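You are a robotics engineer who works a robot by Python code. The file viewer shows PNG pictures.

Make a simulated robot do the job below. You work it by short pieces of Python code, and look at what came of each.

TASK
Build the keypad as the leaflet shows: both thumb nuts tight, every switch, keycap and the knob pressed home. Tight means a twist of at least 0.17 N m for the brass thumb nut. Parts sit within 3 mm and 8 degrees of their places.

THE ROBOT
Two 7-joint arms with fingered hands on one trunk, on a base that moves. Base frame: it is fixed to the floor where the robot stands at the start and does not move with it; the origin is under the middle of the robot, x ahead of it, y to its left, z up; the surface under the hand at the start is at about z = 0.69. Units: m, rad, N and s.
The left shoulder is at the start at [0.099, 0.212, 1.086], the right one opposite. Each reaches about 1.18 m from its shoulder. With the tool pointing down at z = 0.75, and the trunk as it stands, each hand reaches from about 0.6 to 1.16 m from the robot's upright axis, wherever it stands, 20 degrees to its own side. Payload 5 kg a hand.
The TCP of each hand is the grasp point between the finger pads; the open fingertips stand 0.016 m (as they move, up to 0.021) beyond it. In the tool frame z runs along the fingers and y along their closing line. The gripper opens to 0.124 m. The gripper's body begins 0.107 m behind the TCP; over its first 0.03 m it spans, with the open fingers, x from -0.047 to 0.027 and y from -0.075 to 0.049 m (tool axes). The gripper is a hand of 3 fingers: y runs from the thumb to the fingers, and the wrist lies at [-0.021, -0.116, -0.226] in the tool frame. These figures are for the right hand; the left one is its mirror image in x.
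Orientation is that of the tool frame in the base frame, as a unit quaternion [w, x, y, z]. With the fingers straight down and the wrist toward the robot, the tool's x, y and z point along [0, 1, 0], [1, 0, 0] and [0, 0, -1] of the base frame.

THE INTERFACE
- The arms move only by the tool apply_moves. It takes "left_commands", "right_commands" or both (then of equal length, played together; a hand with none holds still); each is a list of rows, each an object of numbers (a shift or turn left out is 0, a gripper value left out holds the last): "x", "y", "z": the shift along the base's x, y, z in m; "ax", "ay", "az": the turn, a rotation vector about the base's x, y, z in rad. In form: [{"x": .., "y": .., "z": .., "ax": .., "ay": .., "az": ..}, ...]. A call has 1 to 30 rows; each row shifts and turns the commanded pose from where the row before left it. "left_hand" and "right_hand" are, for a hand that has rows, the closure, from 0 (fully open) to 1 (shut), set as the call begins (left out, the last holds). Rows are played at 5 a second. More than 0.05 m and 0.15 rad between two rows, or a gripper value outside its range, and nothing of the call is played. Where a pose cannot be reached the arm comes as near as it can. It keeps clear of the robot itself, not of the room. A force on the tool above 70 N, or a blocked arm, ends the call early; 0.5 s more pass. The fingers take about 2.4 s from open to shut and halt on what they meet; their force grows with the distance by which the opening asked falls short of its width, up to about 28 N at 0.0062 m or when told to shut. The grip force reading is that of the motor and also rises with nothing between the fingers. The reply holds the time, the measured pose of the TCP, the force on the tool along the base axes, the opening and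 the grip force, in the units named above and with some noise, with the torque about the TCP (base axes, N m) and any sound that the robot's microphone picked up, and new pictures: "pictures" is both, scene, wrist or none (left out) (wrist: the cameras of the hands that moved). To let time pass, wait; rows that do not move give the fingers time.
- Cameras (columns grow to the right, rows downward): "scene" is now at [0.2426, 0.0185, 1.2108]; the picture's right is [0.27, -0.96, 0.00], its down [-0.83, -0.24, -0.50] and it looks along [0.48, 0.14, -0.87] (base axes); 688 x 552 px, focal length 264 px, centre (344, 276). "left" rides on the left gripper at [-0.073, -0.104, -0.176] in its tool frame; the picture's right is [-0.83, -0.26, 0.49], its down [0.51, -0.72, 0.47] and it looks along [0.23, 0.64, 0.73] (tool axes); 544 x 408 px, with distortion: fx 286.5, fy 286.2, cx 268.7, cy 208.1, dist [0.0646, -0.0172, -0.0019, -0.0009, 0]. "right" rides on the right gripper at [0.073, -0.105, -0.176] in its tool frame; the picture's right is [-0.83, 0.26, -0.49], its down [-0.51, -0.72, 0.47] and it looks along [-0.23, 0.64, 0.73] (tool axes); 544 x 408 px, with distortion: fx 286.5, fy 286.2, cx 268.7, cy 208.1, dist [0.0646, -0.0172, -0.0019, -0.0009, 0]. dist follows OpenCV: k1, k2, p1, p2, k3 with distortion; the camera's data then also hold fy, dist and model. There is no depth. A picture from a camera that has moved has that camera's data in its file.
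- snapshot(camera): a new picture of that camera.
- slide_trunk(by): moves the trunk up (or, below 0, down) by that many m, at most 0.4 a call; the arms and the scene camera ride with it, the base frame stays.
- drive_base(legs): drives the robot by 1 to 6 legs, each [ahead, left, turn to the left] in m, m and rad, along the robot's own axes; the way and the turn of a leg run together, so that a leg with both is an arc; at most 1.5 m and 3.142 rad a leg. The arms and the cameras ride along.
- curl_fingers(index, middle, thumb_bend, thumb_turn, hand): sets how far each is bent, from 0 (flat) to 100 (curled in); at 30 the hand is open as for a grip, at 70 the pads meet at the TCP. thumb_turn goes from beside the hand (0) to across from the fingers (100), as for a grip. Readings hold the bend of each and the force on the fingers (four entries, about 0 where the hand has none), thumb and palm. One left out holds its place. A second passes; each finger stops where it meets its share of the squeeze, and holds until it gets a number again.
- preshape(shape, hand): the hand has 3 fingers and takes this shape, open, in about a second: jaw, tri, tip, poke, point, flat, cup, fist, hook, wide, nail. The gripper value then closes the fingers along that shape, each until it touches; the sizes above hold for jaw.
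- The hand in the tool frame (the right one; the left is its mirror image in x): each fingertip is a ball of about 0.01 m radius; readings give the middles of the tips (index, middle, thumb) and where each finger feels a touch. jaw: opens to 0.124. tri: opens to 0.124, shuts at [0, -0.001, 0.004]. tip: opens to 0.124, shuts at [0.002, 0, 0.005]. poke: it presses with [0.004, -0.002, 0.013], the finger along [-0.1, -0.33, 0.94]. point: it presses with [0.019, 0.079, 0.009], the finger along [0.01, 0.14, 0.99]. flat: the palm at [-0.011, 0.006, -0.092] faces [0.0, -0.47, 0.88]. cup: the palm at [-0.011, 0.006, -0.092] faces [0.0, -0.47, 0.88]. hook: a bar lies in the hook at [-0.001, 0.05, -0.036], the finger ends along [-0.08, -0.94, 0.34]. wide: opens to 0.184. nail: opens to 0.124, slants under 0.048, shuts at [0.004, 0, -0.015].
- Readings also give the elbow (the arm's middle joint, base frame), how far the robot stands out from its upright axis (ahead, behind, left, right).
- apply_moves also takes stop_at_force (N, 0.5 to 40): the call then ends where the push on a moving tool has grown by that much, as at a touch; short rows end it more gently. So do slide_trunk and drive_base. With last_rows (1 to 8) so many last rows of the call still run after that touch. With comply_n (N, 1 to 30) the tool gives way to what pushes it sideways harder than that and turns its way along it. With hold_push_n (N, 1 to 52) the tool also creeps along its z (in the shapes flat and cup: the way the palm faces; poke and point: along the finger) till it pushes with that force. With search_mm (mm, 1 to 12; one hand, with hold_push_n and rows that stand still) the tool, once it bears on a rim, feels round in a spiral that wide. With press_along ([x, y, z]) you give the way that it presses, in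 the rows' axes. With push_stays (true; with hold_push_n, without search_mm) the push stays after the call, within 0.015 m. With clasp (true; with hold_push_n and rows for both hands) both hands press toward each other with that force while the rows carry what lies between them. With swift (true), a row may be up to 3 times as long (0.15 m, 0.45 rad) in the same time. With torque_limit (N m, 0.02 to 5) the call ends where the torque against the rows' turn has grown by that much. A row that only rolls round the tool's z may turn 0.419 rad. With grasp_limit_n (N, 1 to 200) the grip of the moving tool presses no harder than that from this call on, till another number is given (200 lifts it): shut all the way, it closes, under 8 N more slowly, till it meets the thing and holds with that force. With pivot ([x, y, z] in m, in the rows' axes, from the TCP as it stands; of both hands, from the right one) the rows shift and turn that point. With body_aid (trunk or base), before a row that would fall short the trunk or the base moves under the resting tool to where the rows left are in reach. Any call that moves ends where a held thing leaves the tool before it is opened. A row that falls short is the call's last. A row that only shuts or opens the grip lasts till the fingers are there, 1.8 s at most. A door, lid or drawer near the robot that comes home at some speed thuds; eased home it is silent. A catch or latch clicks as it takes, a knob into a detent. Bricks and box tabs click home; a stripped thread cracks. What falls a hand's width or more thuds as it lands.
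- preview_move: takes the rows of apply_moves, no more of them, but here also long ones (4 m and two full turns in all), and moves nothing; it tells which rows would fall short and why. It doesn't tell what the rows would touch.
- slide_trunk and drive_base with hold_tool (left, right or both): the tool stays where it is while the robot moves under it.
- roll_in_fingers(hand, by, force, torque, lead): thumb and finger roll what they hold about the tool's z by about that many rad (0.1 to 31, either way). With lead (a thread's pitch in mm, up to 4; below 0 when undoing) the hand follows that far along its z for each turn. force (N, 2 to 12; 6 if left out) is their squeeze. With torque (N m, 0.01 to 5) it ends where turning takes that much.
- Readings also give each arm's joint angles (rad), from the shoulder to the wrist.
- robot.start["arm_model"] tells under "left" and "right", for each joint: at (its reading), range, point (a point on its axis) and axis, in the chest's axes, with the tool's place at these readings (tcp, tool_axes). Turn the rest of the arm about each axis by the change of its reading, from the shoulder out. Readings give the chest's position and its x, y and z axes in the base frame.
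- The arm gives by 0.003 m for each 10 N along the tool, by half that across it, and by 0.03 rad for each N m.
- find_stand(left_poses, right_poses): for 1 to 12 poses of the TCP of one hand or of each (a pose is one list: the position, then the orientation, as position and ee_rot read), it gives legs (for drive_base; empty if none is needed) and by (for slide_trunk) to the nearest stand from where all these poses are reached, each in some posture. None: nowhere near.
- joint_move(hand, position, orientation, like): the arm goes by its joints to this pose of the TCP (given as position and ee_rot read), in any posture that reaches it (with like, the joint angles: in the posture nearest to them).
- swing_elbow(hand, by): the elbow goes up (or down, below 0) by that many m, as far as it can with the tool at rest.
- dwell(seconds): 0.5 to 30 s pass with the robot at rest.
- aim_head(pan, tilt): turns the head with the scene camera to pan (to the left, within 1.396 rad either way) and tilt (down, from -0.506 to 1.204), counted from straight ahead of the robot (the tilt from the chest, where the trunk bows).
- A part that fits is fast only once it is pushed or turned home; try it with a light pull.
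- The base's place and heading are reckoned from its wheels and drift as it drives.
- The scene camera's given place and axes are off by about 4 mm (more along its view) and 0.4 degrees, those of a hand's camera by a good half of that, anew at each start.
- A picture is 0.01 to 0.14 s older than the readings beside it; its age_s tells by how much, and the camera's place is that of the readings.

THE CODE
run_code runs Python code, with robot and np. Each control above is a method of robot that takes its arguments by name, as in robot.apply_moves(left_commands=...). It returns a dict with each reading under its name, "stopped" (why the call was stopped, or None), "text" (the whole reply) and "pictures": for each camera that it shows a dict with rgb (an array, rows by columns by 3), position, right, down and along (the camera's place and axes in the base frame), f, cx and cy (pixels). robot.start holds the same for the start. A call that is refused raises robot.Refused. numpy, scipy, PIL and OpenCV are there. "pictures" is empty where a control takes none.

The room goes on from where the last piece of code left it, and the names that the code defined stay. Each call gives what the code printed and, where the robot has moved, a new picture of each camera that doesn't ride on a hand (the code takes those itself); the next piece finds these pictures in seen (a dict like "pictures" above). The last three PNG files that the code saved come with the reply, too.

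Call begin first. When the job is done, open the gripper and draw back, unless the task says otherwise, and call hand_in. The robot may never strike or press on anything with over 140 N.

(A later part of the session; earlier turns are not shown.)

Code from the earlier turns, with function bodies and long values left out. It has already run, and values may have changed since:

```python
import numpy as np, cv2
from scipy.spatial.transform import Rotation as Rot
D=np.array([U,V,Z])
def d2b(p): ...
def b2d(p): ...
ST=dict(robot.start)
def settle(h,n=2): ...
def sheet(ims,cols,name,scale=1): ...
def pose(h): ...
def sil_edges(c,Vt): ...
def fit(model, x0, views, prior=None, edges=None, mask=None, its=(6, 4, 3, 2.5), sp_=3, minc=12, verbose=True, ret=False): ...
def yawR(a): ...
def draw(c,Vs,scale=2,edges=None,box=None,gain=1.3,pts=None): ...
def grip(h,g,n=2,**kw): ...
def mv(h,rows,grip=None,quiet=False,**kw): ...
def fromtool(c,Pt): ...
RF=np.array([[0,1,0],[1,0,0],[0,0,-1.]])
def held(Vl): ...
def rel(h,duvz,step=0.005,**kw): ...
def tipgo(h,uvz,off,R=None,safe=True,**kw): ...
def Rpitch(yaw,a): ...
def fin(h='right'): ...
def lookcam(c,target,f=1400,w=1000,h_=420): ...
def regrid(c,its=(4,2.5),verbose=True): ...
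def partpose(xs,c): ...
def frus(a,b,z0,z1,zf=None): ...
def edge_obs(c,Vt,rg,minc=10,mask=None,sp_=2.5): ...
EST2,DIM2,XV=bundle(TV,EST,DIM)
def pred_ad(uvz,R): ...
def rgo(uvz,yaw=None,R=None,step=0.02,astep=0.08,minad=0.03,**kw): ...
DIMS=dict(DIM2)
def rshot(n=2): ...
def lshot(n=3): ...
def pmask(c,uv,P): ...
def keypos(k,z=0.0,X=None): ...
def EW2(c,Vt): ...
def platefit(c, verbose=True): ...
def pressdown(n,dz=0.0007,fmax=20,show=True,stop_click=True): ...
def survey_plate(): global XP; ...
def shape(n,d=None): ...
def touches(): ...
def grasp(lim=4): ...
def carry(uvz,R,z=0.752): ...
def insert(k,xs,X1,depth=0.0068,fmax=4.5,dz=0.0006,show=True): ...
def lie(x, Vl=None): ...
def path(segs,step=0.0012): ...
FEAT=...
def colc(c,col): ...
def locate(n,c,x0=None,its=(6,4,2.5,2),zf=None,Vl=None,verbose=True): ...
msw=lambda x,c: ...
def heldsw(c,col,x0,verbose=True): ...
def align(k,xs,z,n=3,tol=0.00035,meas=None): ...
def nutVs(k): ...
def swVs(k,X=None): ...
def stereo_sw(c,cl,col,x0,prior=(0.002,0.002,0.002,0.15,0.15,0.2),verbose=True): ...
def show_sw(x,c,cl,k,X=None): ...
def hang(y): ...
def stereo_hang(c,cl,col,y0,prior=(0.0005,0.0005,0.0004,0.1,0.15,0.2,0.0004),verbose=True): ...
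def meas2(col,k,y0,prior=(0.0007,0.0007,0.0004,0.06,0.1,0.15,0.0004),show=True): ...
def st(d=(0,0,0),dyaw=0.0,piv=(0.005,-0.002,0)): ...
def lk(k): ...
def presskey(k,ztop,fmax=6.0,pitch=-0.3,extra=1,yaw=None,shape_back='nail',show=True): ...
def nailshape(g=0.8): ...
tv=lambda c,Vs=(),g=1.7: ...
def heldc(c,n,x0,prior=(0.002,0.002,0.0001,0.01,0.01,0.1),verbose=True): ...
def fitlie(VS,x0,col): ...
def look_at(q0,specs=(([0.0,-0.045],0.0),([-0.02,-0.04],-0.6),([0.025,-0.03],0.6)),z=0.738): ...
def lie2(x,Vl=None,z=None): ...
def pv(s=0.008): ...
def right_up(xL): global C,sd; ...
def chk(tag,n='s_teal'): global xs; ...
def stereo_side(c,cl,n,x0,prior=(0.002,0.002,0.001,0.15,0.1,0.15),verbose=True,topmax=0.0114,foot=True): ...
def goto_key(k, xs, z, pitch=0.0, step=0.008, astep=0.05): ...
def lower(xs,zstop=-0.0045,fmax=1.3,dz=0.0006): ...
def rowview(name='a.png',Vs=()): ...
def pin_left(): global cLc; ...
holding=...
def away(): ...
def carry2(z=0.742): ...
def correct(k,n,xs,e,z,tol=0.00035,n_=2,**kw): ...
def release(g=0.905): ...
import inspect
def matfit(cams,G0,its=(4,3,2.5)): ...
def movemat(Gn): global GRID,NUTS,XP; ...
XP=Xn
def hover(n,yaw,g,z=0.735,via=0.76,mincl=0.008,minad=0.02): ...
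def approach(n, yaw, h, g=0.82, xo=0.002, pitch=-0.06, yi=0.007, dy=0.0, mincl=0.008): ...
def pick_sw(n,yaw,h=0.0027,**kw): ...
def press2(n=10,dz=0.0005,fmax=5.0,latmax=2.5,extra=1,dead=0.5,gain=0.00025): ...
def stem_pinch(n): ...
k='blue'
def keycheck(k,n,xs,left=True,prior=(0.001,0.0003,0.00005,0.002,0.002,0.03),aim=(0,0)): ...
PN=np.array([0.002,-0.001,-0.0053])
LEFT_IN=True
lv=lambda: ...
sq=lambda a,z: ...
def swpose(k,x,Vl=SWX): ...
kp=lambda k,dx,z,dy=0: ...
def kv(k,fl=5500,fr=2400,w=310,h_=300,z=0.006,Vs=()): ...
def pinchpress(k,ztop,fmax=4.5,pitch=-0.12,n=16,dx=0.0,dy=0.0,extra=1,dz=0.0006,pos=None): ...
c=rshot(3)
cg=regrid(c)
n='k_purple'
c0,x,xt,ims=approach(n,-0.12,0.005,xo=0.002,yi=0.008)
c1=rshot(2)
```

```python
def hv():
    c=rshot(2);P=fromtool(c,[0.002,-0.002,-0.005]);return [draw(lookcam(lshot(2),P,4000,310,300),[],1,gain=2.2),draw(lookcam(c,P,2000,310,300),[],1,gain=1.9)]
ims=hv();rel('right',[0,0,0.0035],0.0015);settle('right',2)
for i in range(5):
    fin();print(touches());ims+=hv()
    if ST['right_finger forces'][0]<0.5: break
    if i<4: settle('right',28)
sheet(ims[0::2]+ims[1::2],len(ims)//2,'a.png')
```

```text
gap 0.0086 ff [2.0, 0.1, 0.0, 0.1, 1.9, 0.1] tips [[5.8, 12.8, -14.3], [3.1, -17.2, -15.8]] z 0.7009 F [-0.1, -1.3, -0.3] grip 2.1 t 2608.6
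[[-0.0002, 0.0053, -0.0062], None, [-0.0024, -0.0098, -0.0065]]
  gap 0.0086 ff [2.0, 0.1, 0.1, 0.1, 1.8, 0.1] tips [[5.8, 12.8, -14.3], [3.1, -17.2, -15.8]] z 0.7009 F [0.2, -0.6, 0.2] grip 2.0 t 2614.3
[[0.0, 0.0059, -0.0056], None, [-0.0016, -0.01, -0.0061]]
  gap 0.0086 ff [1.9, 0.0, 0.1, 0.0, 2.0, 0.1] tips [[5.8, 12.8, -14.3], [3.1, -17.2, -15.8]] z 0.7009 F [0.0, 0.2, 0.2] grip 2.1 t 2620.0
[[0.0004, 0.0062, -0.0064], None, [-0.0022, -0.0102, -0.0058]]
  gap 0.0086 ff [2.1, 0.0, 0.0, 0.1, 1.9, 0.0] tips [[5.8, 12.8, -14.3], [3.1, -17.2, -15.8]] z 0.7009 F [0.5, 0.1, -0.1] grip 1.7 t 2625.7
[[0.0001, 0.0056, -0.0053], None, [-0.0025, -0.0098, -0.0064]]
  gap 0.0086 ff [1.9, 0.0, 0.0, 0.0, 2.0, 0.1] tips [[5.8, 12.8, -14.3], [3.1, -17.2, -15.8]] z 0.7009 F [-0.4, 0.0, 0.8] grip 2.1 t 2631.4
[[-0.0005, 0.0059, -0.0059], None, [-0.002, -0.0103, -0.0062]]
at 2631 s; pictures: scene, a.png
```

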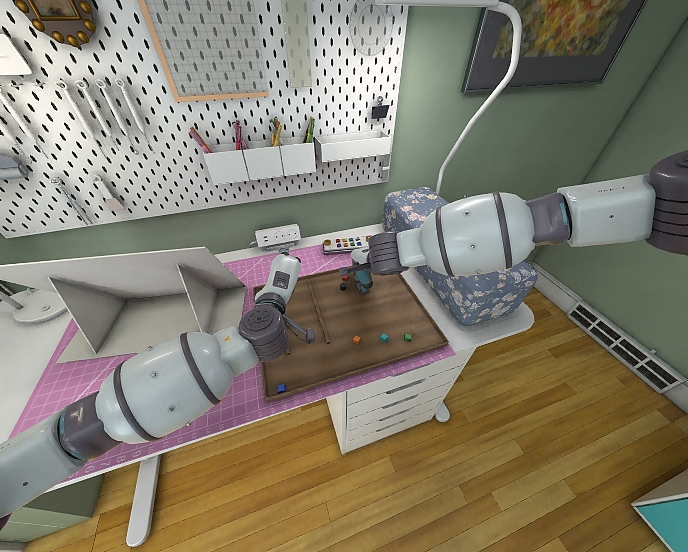

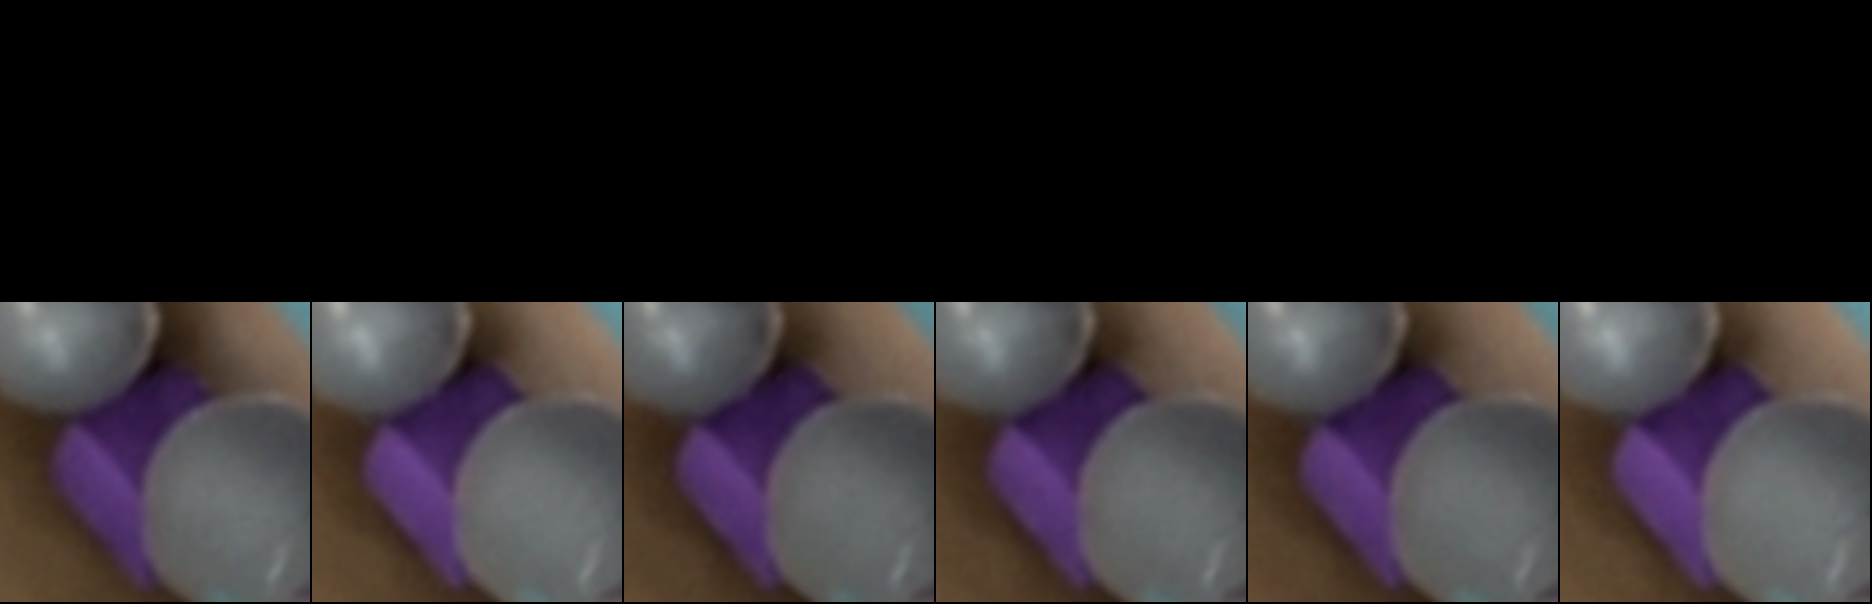

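```python
def capfit(c,n,x0,prior=(0.001,0.001,0.0003,0.01,0.02,0.04)): return heldc(c,n,x0,prior=prior,verbose=False)
x0=xt+[0,-0.002,0,0,0,0]
xa=capfit(c1,n,x0);ca=rshot(3);xb=capfit(ca,n,x0)
def shake():
    mv('right',[dict(x=0.006),dict(x=-0.006),dict(y=0.006),dict(y=-0.006),dict(z=0.006),dict(z=-0.006),dict(az=0.06),dict(az=0.06),dict(az=-0.06),dict(az=-0.06)]*2+[dict(z=0)]*3)
shake();fin();print(touches());cb=rshot(3);xc=capfit(cb,n,x0)
for v in (xa,xb,xc): print((v*1000).round(1))
ims=[tv(c,[held(shape(n))(v,c)],2.0) for c,v in ((c1,xa),(ca,xb),(cb,xc))]
rel('right',[0,0,-0.0035],0.0015);settle('right',1);grip('right',0.83,4)
rel('right',[-0.0018,0,0.0028],0.0015);settle('right',2)
grip('right',1.0,8,grasp_limit_n=2);grip('right',1.0,3);fin();print(touches());c1=rshot(3)
rel('right',[0,0,0.003],0.0015);settle('right',25);fin();print(touches());ca=rshot(3)
shake();settle('right',25);fin();print(touches());cb=rshot(3)
x0=x0+[0,0,0.0028,0,0,0]
for c in (c1,ca,cb):
    v=capfit(c,n,x0);print((v*1000).round(1));ims.append(tv(c,[held(shape(n))(v,c)],2.0))
sheet(ims,3,'a.png')
```

```text
gap 0.0086 ff [2.1, 0.1, 0.0, 0.1, 1.9, 0.0] tips [[5.8, 12.8, -14.3], [3.1, -17.2, -15.8]] z 0.7014 F [0.8, 0.3, -0.2] grip 2.0 t 2636.1
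[[0.0002, 0.0054, -0.0062], None, [-0.0019, -0.0104, -0.0065]]
[  2.   -4.9  -0.8  59.3   2.6 -11.4]
[  2.1  -5.1  -0.8  59.3   3.  -12.5]
[  2.1  -5.1  -0.8  59.3   2.1 -10.9]
  gap 0.0085 ff [1.3, 0.0, 0.1, 0.1, 1.5, 0.1] tips [[5.5, 12.0, -14.3], [3.3, -18.1, -17.9]] z 0.7003 F [-1.0, 0.2, 0.5] grip 2.6 t 2643.5
[[-0.0004, 0.0046, -0.0056], None, [-0.0026, -0.0099, -0.0063]]
  gap 0.0077 ff [1.5, 0.0, 0.0, 0.0, 1.3, 0.0] tips [[6.3, 13.3, -14.4], [3.3, -18.1, -17.9]] z 0.7037 F [-0.8, 0.5, 0.5] grip 2.1 t 2649.3
[[-0.0004, 0.0051, -0.0058], None, [-0.0021, -0.0098, -0.0059]]
  gap 0.0078 ff [1.3, 0.0, 0.0, 0.0, 1.3, 0.1] tips [[6.2, 12.6, -14.1], [2.5, -17.4, -16.2]] z 0.7041 F [-0.8, -1.1, -0.8] grip 2.5 t 2659.1
[[0.0004, 0.0047, -0.006], None, [-0.0022, -0.0098, -0.0049]]
[  2.8  -4.8   2.   59.8 142.6 -54.2]
[  2.6  -4.7   2.   59.6   5.  -24.2]
[  3.   -5.4   2.   59.8   5.1 -47.3]
at 2659 s; pictures: scene, a.png
```

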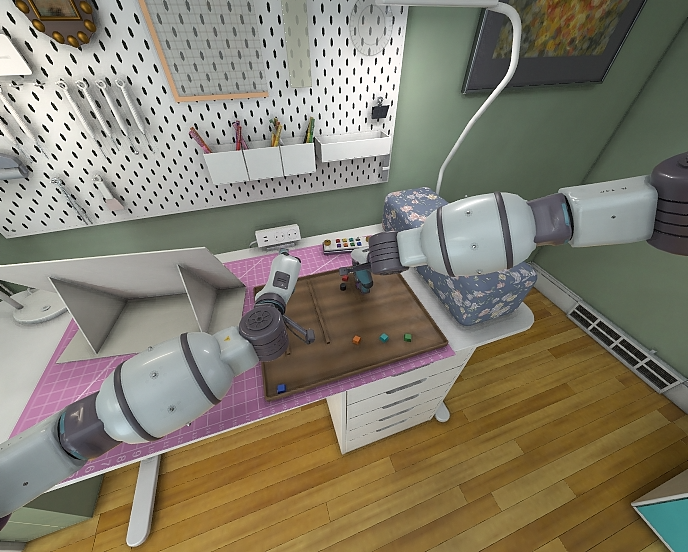

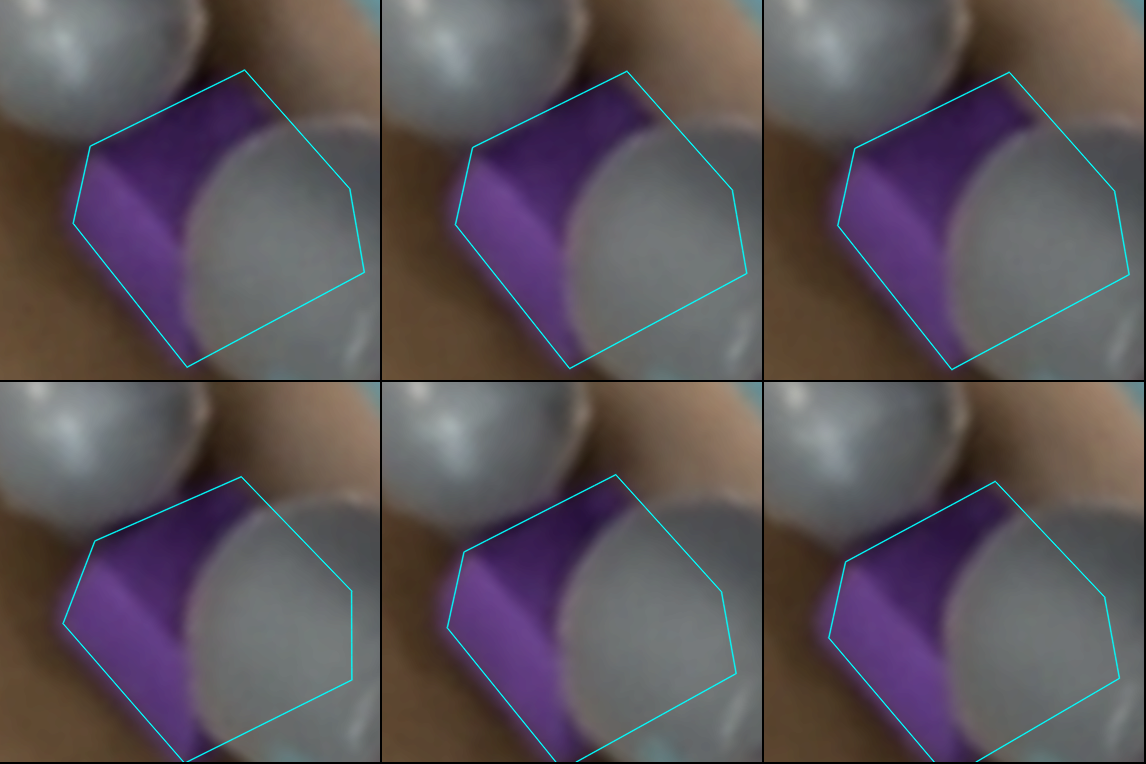

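```python
p=b2d(pose('right')[0]);rgo([0.55,-0.185,p[2]],R=Rpitch(-0.15,-0.06),step=0.01,mincl=0.008,minad=0.02);holding(0.7)
rel('right',[0,0,-0.003],0.001);settle('right',1);grip('right',0.83,4);rel('right',[0,0,0.012],0.004);settle('right',2)
EST2[n]=np.array([0.5465,-0.182,-0.13]);c=rshot(3);x,im=locate(n,c);EST2[n]=x
def pick_cap(n,yaw,h=0.005,pitch=-0.06,lim=2,**kw):
    c0,x,xt,ims=approach(n,yaw,h,xo=0.002,yi=0.008,pitch=pitch,**kw)
    grip('right',1.0,10,grasp_limit_n=lim);grip('right',1.0,3);fin();holding(0.7);print(touches())
    c1=rshot(3);x0=xt.copy();x0[1]=-0.0048;x1=capfit(c1,n,x0,prior=(0.001,0.001,0.0001,0.003,0.003,0.05))
    rel('right',[0,0,0.0035],0.0015);settle('right',3);holding(0.7);print(touches());fin()
    c2=rshot(3);x2=capfit(c2,n,x1,prior=(0.001,0.001,0.0001,0.003,0.003,0.05));print('in hand',(x1*1000).round(1),(x2*1000).round(1))
    return x2,ims+[tv(c2,[held(shape(n))(x2,c2)],1.9)]
rgo([0.60,-0.17,0.745],R=Rpitch(0.2,-0.06),mincl=0.008,minad=0.02)
n='k_red';xs,ims=pick_cap(n,0.99);sheet([im]+ims,5,'a.png')
```

```text
fit n 31 med|e| 0.10 inl 0.87 [ 0.5447 -0.1816 -0.0778]
[([0.0, 0.1, 0.1], 0.8), ([0.0, 0.0, 0.0], -0.6), ([0.1, 0.1, 0.0], 0.4), ([0.1, 0.0, 0.1], -0.7), ([0.0, 0.0, 0.0], 0.3), ([0.1, 0.1, 0.0], 0.0), ([0.0, 0.0, 0.0], 0.0)]
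fit n 24 med|e| 0.06 inl 1.00 [ 0.6702 -0.123   0.9805]
foot in tool [ 1.01 -1.45 -0.83 60.   -1.73  3.51] ff [0.0, 0.0, 0.1, 0.0, 0.0, 0.0] F [-0.06, -0.25, -0.04]
  gap 0.0092 ff [2.4, 0.0, 0.0, 0.1, 2.9, 0.1] tips [[4.5, 12.7, -14.5], [2.9, -18.5, -16.4]] z 0.6972 F [0.0, 0.5, 1.9] grip 2.3 t 2683.8
[[-0.0014, 0.0062, -0.0057], None, [-0.0013, -0.01, -0.0057]]
[[-0.002, 0.0057, -0.0059], None, [-0.0021, -0.0099, -0.0064]]
  gap 0.0089 ff [2.0, 0.0, 0.0, 0.0, 2.0, 0.1] tips [[4.5, 12.7, -14.5], [2.9, -18.5, -16.4]] z 0.6997 F [-0.4, 0.6, 0.5] grip 2.0 t 2685.4
in hand [  1.1  -4.3  -0.8  60.   -1.7 -36.9] [ 1.4 -4.5 -0.8 59.9 -1.6 -5.7]
at 2685 s; pictures: scene, a.png
```

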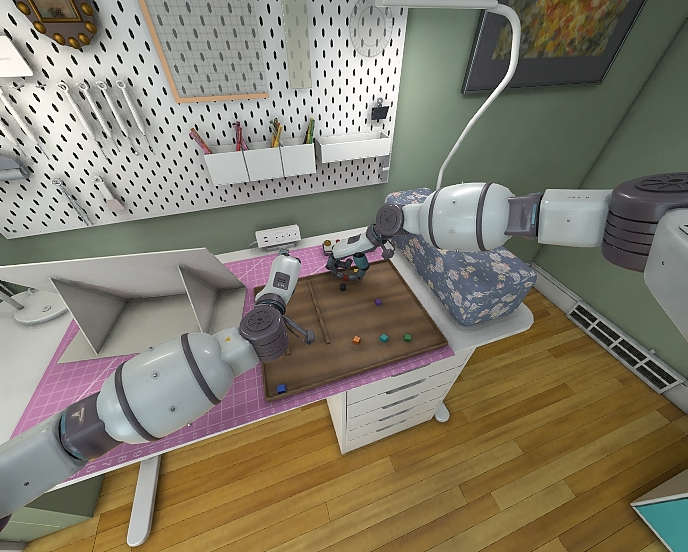

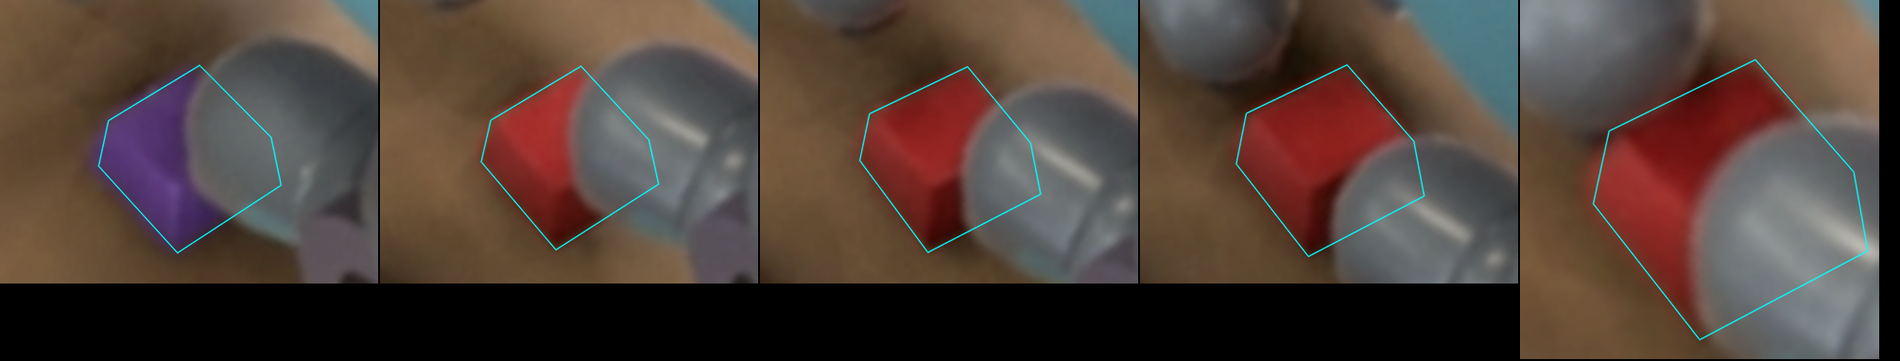

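```python
rel('right',[0,0,0.026],0.006);holding(0.7)
rgo([0.752,-0.15,0.728],R=Rpitch(1.0,-0.06),step=0.012,mincl=0.008,minad=0.02);holding(0.7);settle('right',3)
c=rshot(4);cg=regrid(c);cl=lshot(6);x=capfit(cg,n,xs,prior=(0.001,0.001,0.0001,0.003,0.003,0.05));print((x*1000).round(1));fin()
Vc=held(shape(n))(x,cg);P=fromtool(cg,[0.002,-0.003,-0.006])
sheet([draw(lookcam(cl,P,7000,900,520),[],1,gain=1.7),draw(lookcam(cl,P,7000,900,520),[Vc],1,gain=1.7),tv(cg,[Vc],1.7),tv(cg,[],1.7)],2,'a.png')
```

```text
regrid n 336 tool shift [-0.87  1.74  0.42] rot [ 4.7  0.6 -5.4]
[ 1.4 -5.  -0.8 59.8 -1.6 13.8]
  gap 0.0089 ff [2.0, 0.0, 0.1, 0.1, 2.0, 0.1] tips [[6.0, 13.4, -14.6], [2.9, -18.5, -16.4]] z 0.7288 F [-0.2, -0.2, -0.5] grip 1.7 t 2689.5
at 2690 s; pictures: scene, a.png
```

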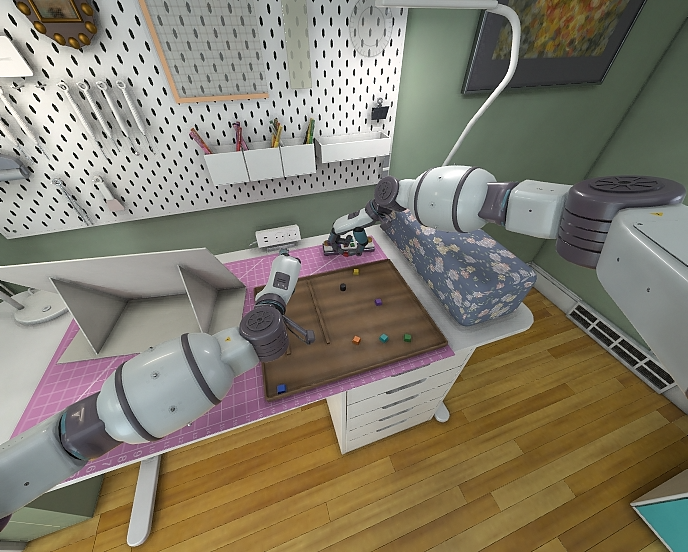

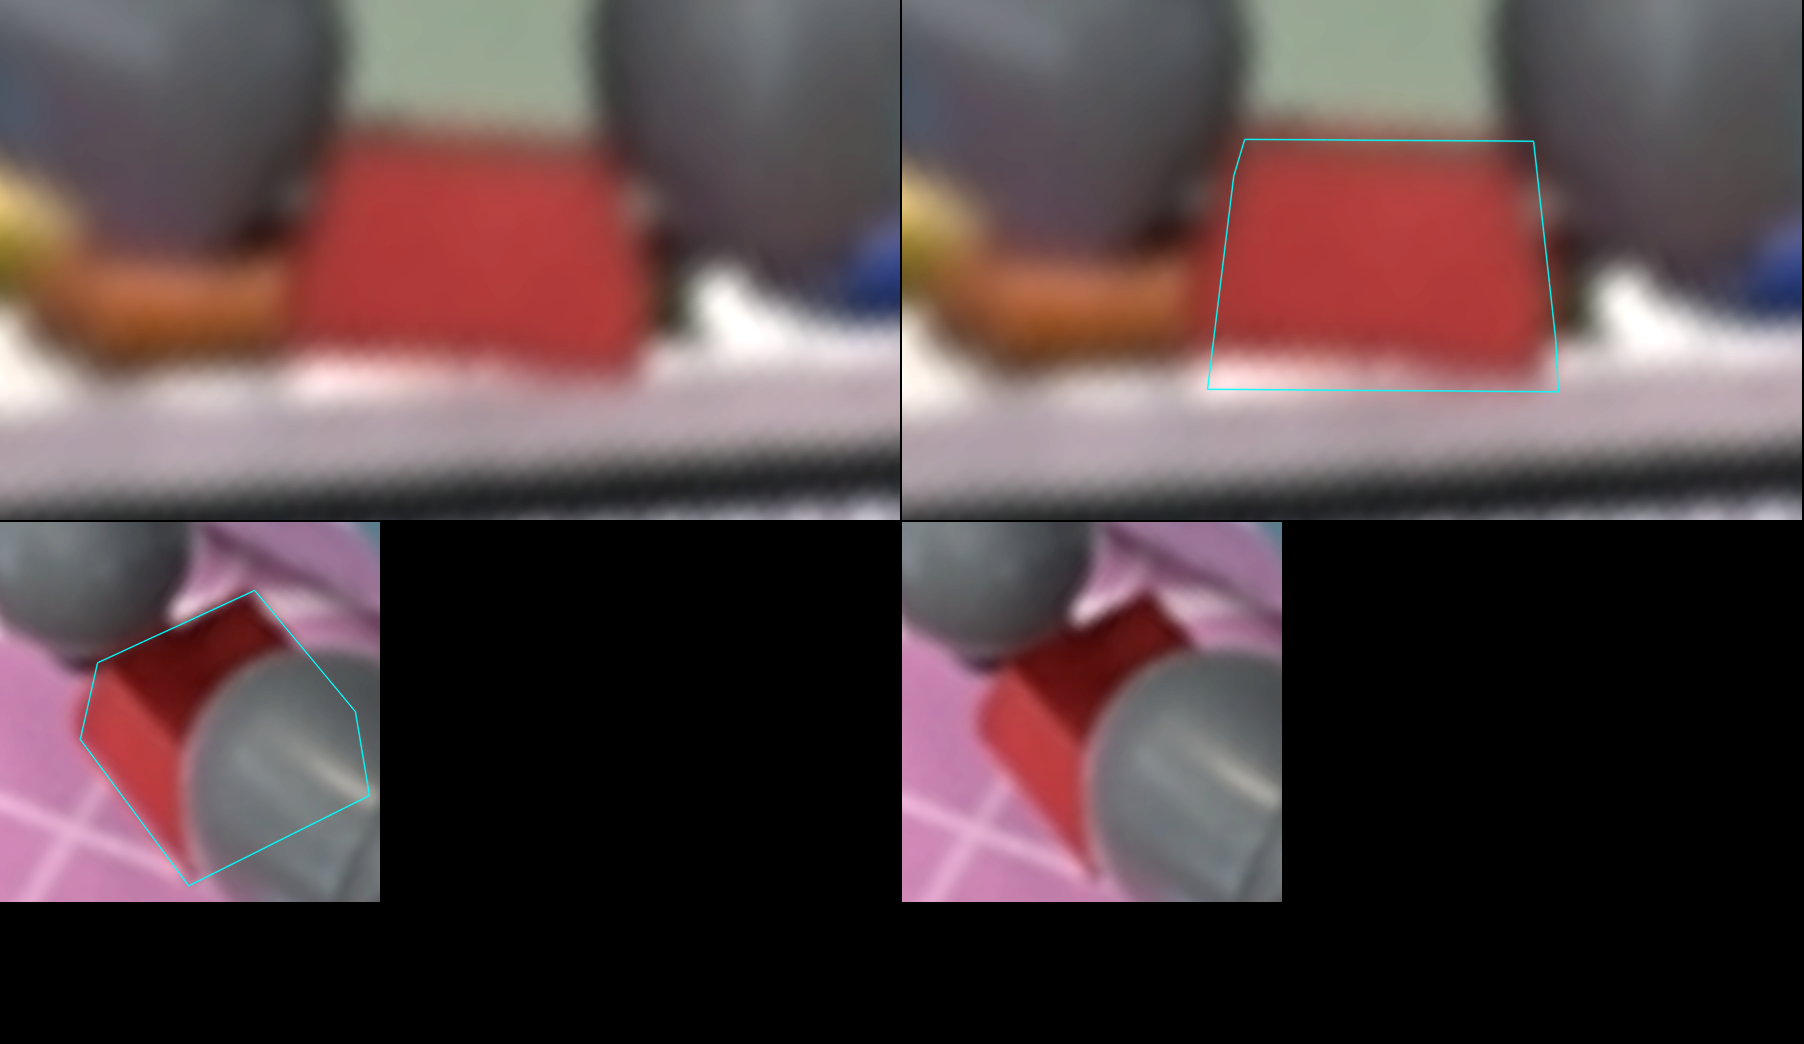

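```python
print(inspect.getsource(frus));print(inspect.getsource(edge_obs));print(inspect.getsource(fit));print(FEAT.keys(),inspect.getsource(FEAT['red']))
clr=colc(cl,'red');cgr=colc(cg,'red')
sheet([draw(lookcam(clr,P,7000,700,420),[],1,gain=1.5),tv(cgr,[],1.5)],2,'a.png')
```

```text
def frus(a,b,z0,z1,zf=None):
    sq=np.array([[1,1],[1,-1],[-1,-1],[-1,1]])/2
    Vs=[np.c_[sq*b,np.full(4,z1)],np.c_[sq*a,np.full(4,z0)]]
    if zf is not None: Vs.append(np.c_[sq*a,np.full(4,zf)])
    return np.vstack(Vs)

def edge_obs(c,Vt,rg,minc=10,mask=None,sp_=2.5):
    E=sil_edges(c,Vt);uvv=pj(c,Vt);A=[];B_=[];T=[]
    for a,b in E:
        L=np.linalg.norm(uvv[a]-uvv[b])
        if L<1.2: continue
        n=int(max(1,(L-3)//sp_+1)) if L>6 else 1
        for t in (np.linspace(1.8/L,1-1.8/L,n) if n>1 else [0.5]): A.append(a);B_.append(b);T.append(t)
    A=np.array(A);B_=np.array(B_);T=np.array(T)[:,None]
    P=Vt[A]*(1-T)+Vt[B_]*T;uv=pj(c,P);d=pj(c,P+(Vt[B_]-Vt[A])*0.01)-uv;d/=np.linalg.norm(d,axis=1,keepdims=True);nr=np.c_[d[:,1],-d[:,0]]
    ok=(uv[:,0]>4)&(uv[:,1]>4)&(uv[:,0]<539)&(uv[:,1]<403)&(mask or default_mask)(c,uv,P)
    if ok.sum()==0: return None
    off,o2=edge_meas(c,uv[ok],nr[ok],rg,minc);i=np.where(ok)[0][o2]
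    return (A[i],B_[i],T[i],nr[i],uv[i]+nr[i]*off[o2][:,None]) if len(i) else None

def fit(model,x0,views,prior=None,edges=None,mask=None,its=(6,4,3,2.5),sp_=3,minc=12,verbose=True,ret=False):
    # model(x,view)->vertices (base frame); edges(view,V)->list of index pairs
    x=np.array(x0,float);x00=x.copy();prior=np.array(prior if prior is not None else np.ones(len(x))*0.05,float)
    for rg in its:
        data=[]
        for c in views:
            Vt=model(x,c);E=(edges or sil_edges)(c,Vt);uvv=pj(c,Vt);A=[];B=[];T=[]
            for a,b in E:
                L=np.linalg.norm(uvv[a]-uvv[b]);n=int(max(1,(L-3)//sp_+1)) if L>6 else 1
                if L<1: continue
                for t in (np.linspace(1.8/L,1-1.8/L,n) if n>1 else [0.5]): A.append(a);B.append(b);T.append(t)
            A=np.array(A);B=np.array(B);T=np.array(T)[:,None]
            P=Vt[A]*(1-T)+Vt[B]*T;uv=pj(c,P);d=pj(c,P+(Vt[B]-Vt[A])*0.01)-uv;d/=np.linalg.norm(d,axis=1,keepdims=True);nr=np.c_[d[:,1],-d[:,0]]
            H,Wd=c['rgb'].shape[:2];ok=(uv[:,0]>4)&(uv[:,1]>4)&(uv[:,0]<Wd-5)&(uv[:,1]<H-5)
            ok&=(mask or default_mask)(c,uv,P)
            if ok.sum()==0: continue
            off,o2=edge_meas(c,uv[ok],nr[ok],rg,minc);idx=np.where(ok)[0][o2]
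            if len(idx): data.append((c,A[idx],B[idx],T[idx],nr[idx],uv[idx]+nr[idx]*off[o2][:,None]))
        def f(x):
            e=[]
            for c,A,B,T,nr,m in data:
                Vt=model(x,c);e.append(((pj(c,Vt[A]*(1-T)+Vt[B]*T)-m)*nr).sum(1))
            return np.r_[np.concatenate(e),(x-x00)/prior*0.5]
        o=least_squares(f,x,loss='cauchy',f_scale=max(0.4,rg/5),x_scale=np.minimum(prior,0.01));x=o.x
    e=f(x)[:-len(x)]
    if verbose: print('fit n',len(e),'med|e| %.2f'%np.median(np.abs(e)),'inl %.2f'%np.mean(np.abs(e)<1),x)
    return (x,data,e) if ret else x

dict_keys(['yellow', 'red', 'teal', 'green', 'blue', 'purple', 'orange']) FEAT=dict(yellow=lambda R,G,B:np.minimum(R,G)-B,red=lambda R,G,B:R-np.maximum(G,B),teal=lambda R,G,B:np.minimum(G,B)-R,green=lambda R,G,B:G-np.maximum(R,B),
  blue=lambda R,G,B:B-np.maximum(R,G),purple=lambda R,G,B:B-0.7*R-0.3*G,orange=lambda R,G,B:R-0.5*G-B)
at 2690 s; pictures: a.png
```

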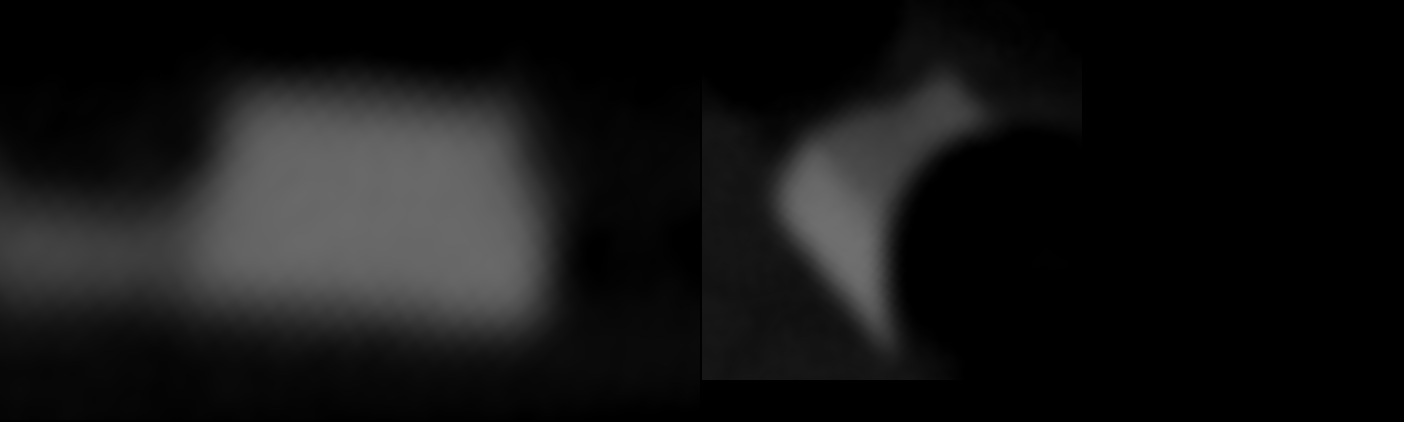

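```python
def capedges(c,Vt):
    E=[tuple(e) for e in sil_edges(c,Vt)]
    if c['hand']=='right':
        for a,b in ((0,1),(1,2),(2,3),(3,0)):
            if (a,b) not in E and (b,a) not in E: E.append((a,b))
    return E
def mC(x,c):
    Vb=held(frus(x[6],x[7],0,x[8]))(x[:6],cg)
    return Vb+(x[9]*cl['right']+x[10]*cl['down'] if c['hand']=='left' else 0)
mk=lambda c,uv,P:pmask(c,uv,P) if c['hand']=='right' else np.ones(len(P),bool)
for x0 in (np.r_[x[:6],0.018,0.0137,0.0098,0,0],np.r_[0.0015,-0.0042,-0.0008,0.02,0,-0.02,0.0178,0.014,0.010,0,-0.0008]):
    xf=fit(mC,x0,[cgr,clr],prior=[0.001,0.001,0.0002,0.05,0.02,0.05,0.001,0.001,0.001,0.0005,0.001],edges=capedges,mask=mk,its=(2.5,2,1.5),sp_=1.0,minc=12,verbose=True);print((xf*1000).round(2))
sheet([draw(lookcam(cl,P,7000,700,420),[mC(xf,cl)],1,gain=1.7),draw(lookcam(cg,fromtool(cg,(0.003,-0.002,-0.006)),2800,420,420),[mC(xf,cg)],1,gain=1.7,edges=lambda c,V_:capedges(cg,V_))],2,'a.png')
```

```text
fit n 95 med|e| 0.09 inl 1.00 [ 0.0009 -0.004  -0.0009 -0.0129  0.0399 -0.0159  0.0185  0.0141  0.0095 -0.0006 -0.0005]
[  0.93  -3.96  -0.87 -12.92  39.95 -15.94  18.47  14.13   9.49  -0.58  -0.52]
fit n 95 med|e| 0.09 inl 1.00 [ 0.0008 -0.0037 -0.0008 -0.02    0.0275 -0.022   0.0186  0.0139  0.0093 -0.0005 -0.0008]
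[  0.79  -3.74  -0.82 -19.98  27.47 -22.    18.6   13.93   9.29  -0.54  -0.77]
at 2690 s; pictures: a.png
```

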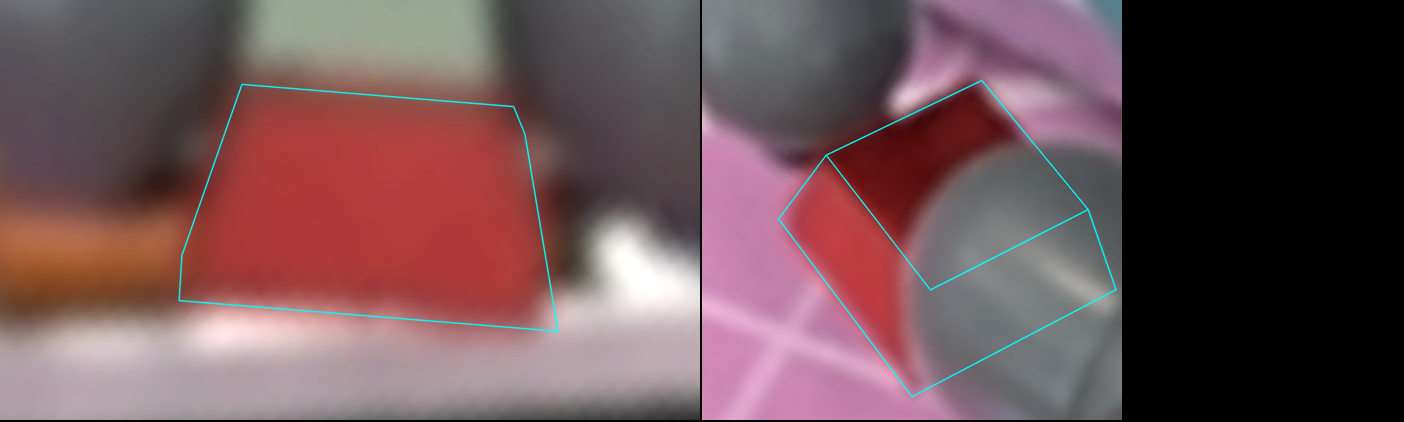

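```python
DIMS.update(ka=0.0183,kb=0.0140,kh=0.0095)
def capfit(c,n,x0,prior=(0.001,0.001,0.0001,0.003,0.01,0.04),verbose=False):
    return fit(held(shape(n)),x0,[colc(c,n[2:])],prior=list(prior),edges=capedges,mask=pmask,its=(2.5,2,1.5),sp_=1.0,minc=12,verbose=verbose)
def capstereo(n,x0,verbose=True,prior=(0.001,0.001,0.0002,0.05,0.02,0.05,0.0005,0.001),lmask=None):
    cg=regrid(rshot(3),verbose=False);cl=lshot(5);Vl=shape(n)
    m=lambda x,c:held(Vl)(x[:6],cg)+(x[6]*cl['right']+x[7]*cl['down'] if c['hand']=='left' else 0)
    xf=fit(m,np.r_[x0[:6],-0.0003,-0.0005],[colc(cg,n[2:]),colc(cl,n[2:])],prior=list(prior),edges=capedges,mask=lambda c,uv,P:pmask(c,uv,P) if c['hand']=='right' else (np.ones(len(P),bool) if lmask is None else lmask(P)),its=(2.5,2,1.5),sp_=1.0,minc=12,verbose=False)
    if verbose: print('stereo',(xf*1000).round(2))
    P=fromtool(cg,(0.002,-0.003,-0.006))
    return xf[:6],[draw(lookcam(cl,P,6000,500,380),[m(xf,cl)],1,gain=1.7),draw(lookcam(cg,P,2600,380,380),[m(xf,cg)],1,gain=1.7,edges=lambda c,V_:capedges(cg,V_))]
xs,ims=capstereo(n,xf);settle('right',25);xs,i2=capstereo(n,xs);ims+=i2
k='red'
rgo([0.765,-0.17,0.748],R=Rpitch(0.4,-0.03),step=0.008,astep=0.06,mincl=0.008,minad=0.02);holding(0.7)
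def goto_key(k,xs,z,pitch=0.0,step=0.008,astep=0.05,dx=0.0):
    Rp=D.T@yawR(XP[3])@Rot.from_rotvec([0,pitch,0]).as_matrix();R=Rp@RF.T@Rot.from_rotvec(xs[3:6]).as_matrix().T
    rgo(b2d(d2b(kp(k,dx,z))-R@xs[:3]),R=R,step=step,astep=astep,mincl=0.008,minad=0.02);holding(0.7)
goto_key(k,xs,0.024,astep=0.06);goto_key(k,xs,0.0135,step=0.004);settle('right',3)
def capcheck(k,n,xs,aim=(0,0),prior=(0.001,0.0007,0.00005,0.003,0.01,0.04)):
    c=rshot(3);cg=regrid(c,verbose=False);X2=platefit(cg,False);x=capfit(cg,n,xs,prior=prior)
    pp,Rp=partpose(x,cg);e=b2d(pp)-keypos(k,0,X2)-yawR(X2[3])@np.array([*aim,0]);rr=Rot.from_matrix((D.T@yawR(X2[3])).T@Rp).as_rotvec()
    print('  cap-aim',((e@yawR(X2[3]))*1000).round(2),'rot',(rr*1000).round(0),'in hand',(x*1000).round(1),touches())
    Vc=held(shape(n))(x,cg);P=d2b(keypos(k,0.012,X2));ims=[draw(lookcam(cg,P,2300,400,400),[Vc,swVs(k,X2)],1,gain=1.7)]
    if LEFT_IN: ims.append(draw(lookcam(lshot(4),P,6500,500,400),[],1,gain=1.8))
    return x,cg,X2,e,ims
x,cg,X2,e,i2=capcheck(k,n,xs);sheet(ims+i2,4,'a.png')
```

```text
stereo [  0.99  -3.74  -0.83 -24.02  36.64 -28.79  -0.46  -0.69]
stereo [  0.98  -3.86  -0.85 -21.05  44.18 -24.35  -0.49  -0.66]
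  cap-aim [ 1.21 -0.94 13.8 ] rot [-2.  1. 14.] in hand [  0.9  -3.9  -0.8 -20.9  43.4 -39.9] [[-0.0005, 0.006, -0.0059], None, [-0.0017, -0.0097, -0.0049]]
at 2701 s; pictures: scene, a.png
```

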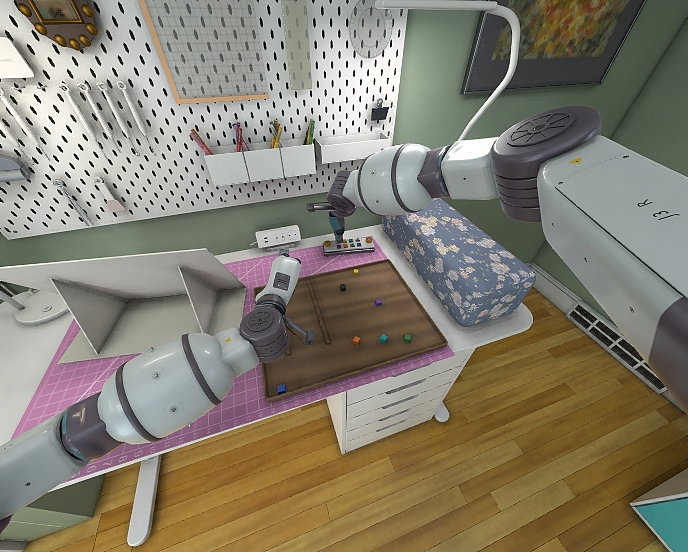

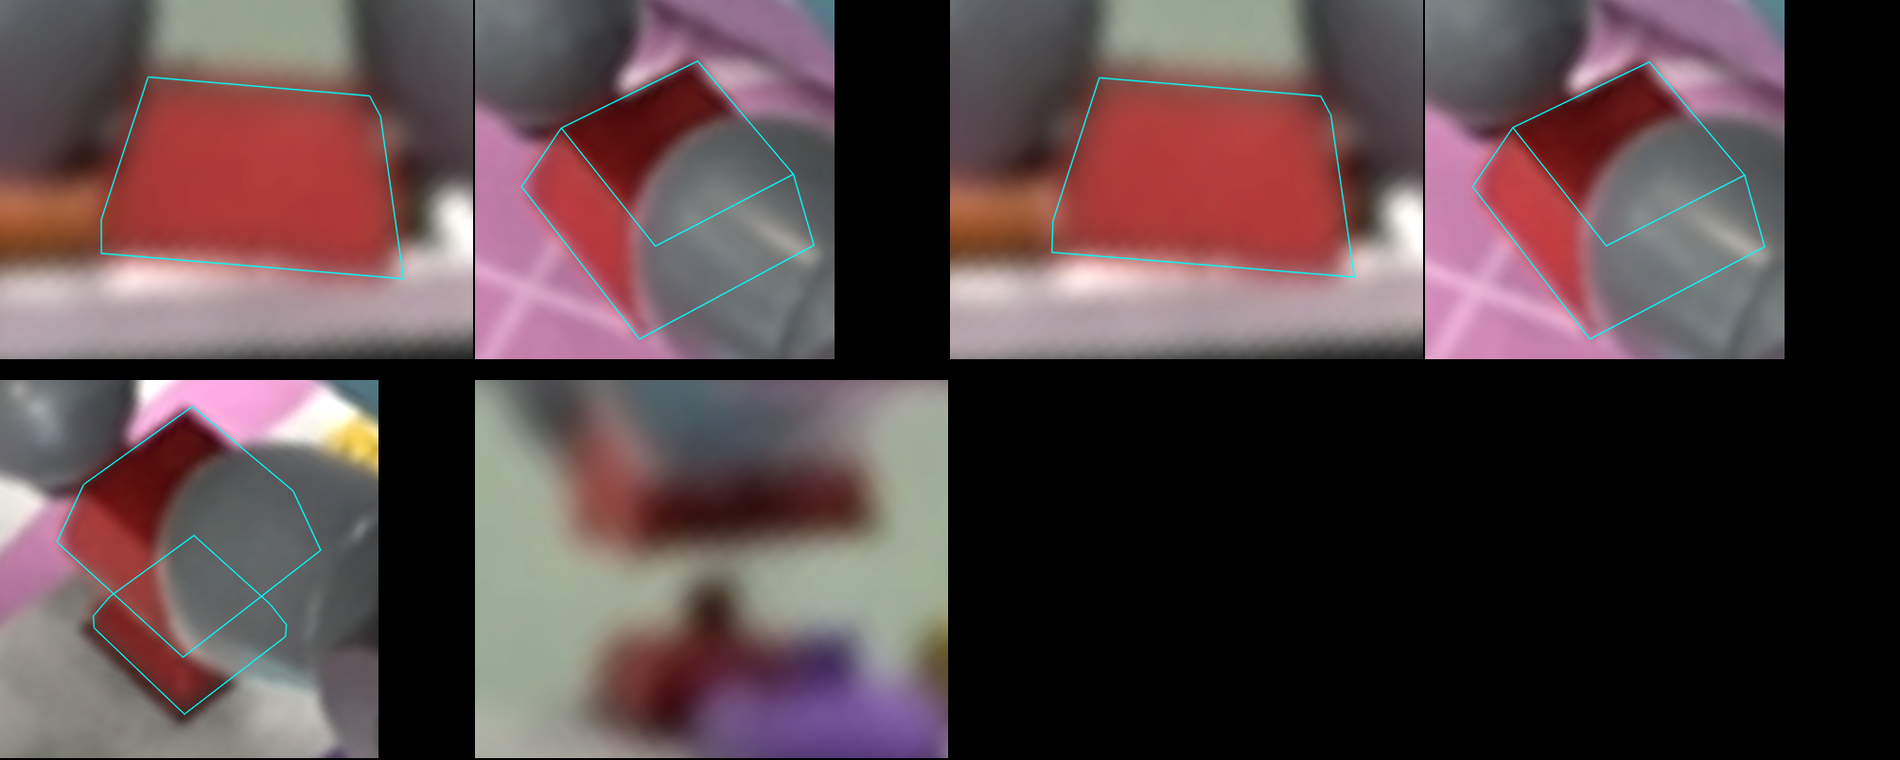

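```python
def capcorrect(k,n,xs,e,z,tol=0.0003,n_=3,**kw):
    for i in range(n_):
        rel('right',[-e[0],-e[1],z-e[2]],0.002);settle('right',3)
        x,cg,X2,e,ims=capcheck(k,n,xs,**kw)
        if np.abs(e[:2]).max()<tol: break
    if np.abs(e[:2]).max()>=tol: rel('right',[-e[0]*0.7,-e[1]*0.7,0])
    return x,cg,X2,e,ims
x,cg,X2,e,ims=capcorrect(k,n,xs,e,0.0122)
def caplower(xs,z0,zstop=0.004,fmax=0.8,dz=0.0006,views=None):
    F=np.zeros(3);zf=z0
    for i in range(24):
        d=np.where(np.abs(F[:2])>0.6,np.clip(F[:2]*0.00025,-0.0003,0.0003),0);w=d2b([*d,-dz])
        r=mv('right',[dict(x=float(w[0]),y=float(w[1]),z=float(w[2]))]+[dict(z=0)]*4);F=b2d(np.array(ST['right_mean force']));ff=np.array(ST['right_finger forces'])
        zf-=dz;t=touches();print('  cap z %.1f'%(zf*1000),F.round(1),ff[[0,4]],[None if q is None else (np.array(q)*1000).round(1).tolist() for q in (t[0],t[2])])
        if views is not None: views.append(draw(lookcam(lshot(2),d2b(keypos(k,0.011)),5000,310,280),[],1,gain=1.8))
        if r['stopped'] or 'heard' in r['text'] or F[2]>fmax or zf<zstop or min(ff[0],ff[4])<0.3: break
    return zf
vw=[];zf=caplower(x,e[2],views=vw);sheet(ims,2,'a.png');sheet(vw,6,'b.png')
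```

```text
cap-aim [-0.8   0.55 11.57] rot [ 3.  2. -7.] in hand [  1.1  -4.   -0.8 -21.   48.3 -19.3] [[-0.0006, 0.0058, -0.006], None, [-0.0026, -0.0104, -0.0053]]
  cap-aim [ 0.13  0.47 12.55] rot [-1.  1. -8.] in hand [  1.2  -4.   -0.8 -21.   44.6 -18.2] [[-0.0013, 0.0056, -0.006], None, [-0.0023, -0.0103, -0.0055]]
  cap-aim [-0.   -0.76 12.58] rot [ 0.  1. 11.] in hand [  1.   -4.   -0.8 -20.9  45.2 -37.5] [[-0.001, 0.0063, -0.0063], None, [-0.0021, -0.0099, -0.0051]]
  cap z 12.0 [-0.  -0.3 -0. ] [1.9 2. ] [[-1.1, 6.0, -5.6], [-2.1, -9.9, -4.9]]
  cap z 11.4 [-0.2 -0.1 -0. ] [1.8 1.9] [[-0.7, 5.6, -5.6], [-2.0, -9.2, -5.7]]
  cap z 10.8 [0.1 0.1 0. ] [1.9 1.8] [[-1.1, 5.0, -6.5], [-2.1, -9.9, -4.7]]
  cap z 10.2 [0.  0.  0.1] [1.9 1.8] [[-1.7, 5.8, -5.4], [-2.0, -10.0, -4.9]]
  cap z 9.6 [-0.1  0.2  0.2] [1.9 1.9] [[-1.5, 5.6, -6.1], [-2.0, -10.2, -5.0]]
  cap z 9.0 [ 0.1  0.1 -0.4] [2. 2.] [[-0.5, 6.4, -6.5], [-2.2, -10.1, -4.9]]
  cap z 8.4 [-0.5 -0.   0. ] [2. 2.] [[-1.1, 5.8, -6.2], [-2.9, -9.1, -4.8]]
  cap z 7.8 [-0.1  0.  -0.1] [2.  1.9] [[-1.4, 5.8, -6.0], [-1.8, -10.3, -5.1]]
  cap z 7.2 [-0.1 -0.3  0.3] [2.4 2.3] [[0.2, 6.5, -5.9], [-0.4, -8.9, -6.1]]
  cap z 6.6 [0.2 0.  1.5] [3.1 2.6] [[-0.8, 5.8, -6.3], [-0.6, -11.2, -5.7]]
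at 2717 s; pictures: scene, a.png, b.png
```

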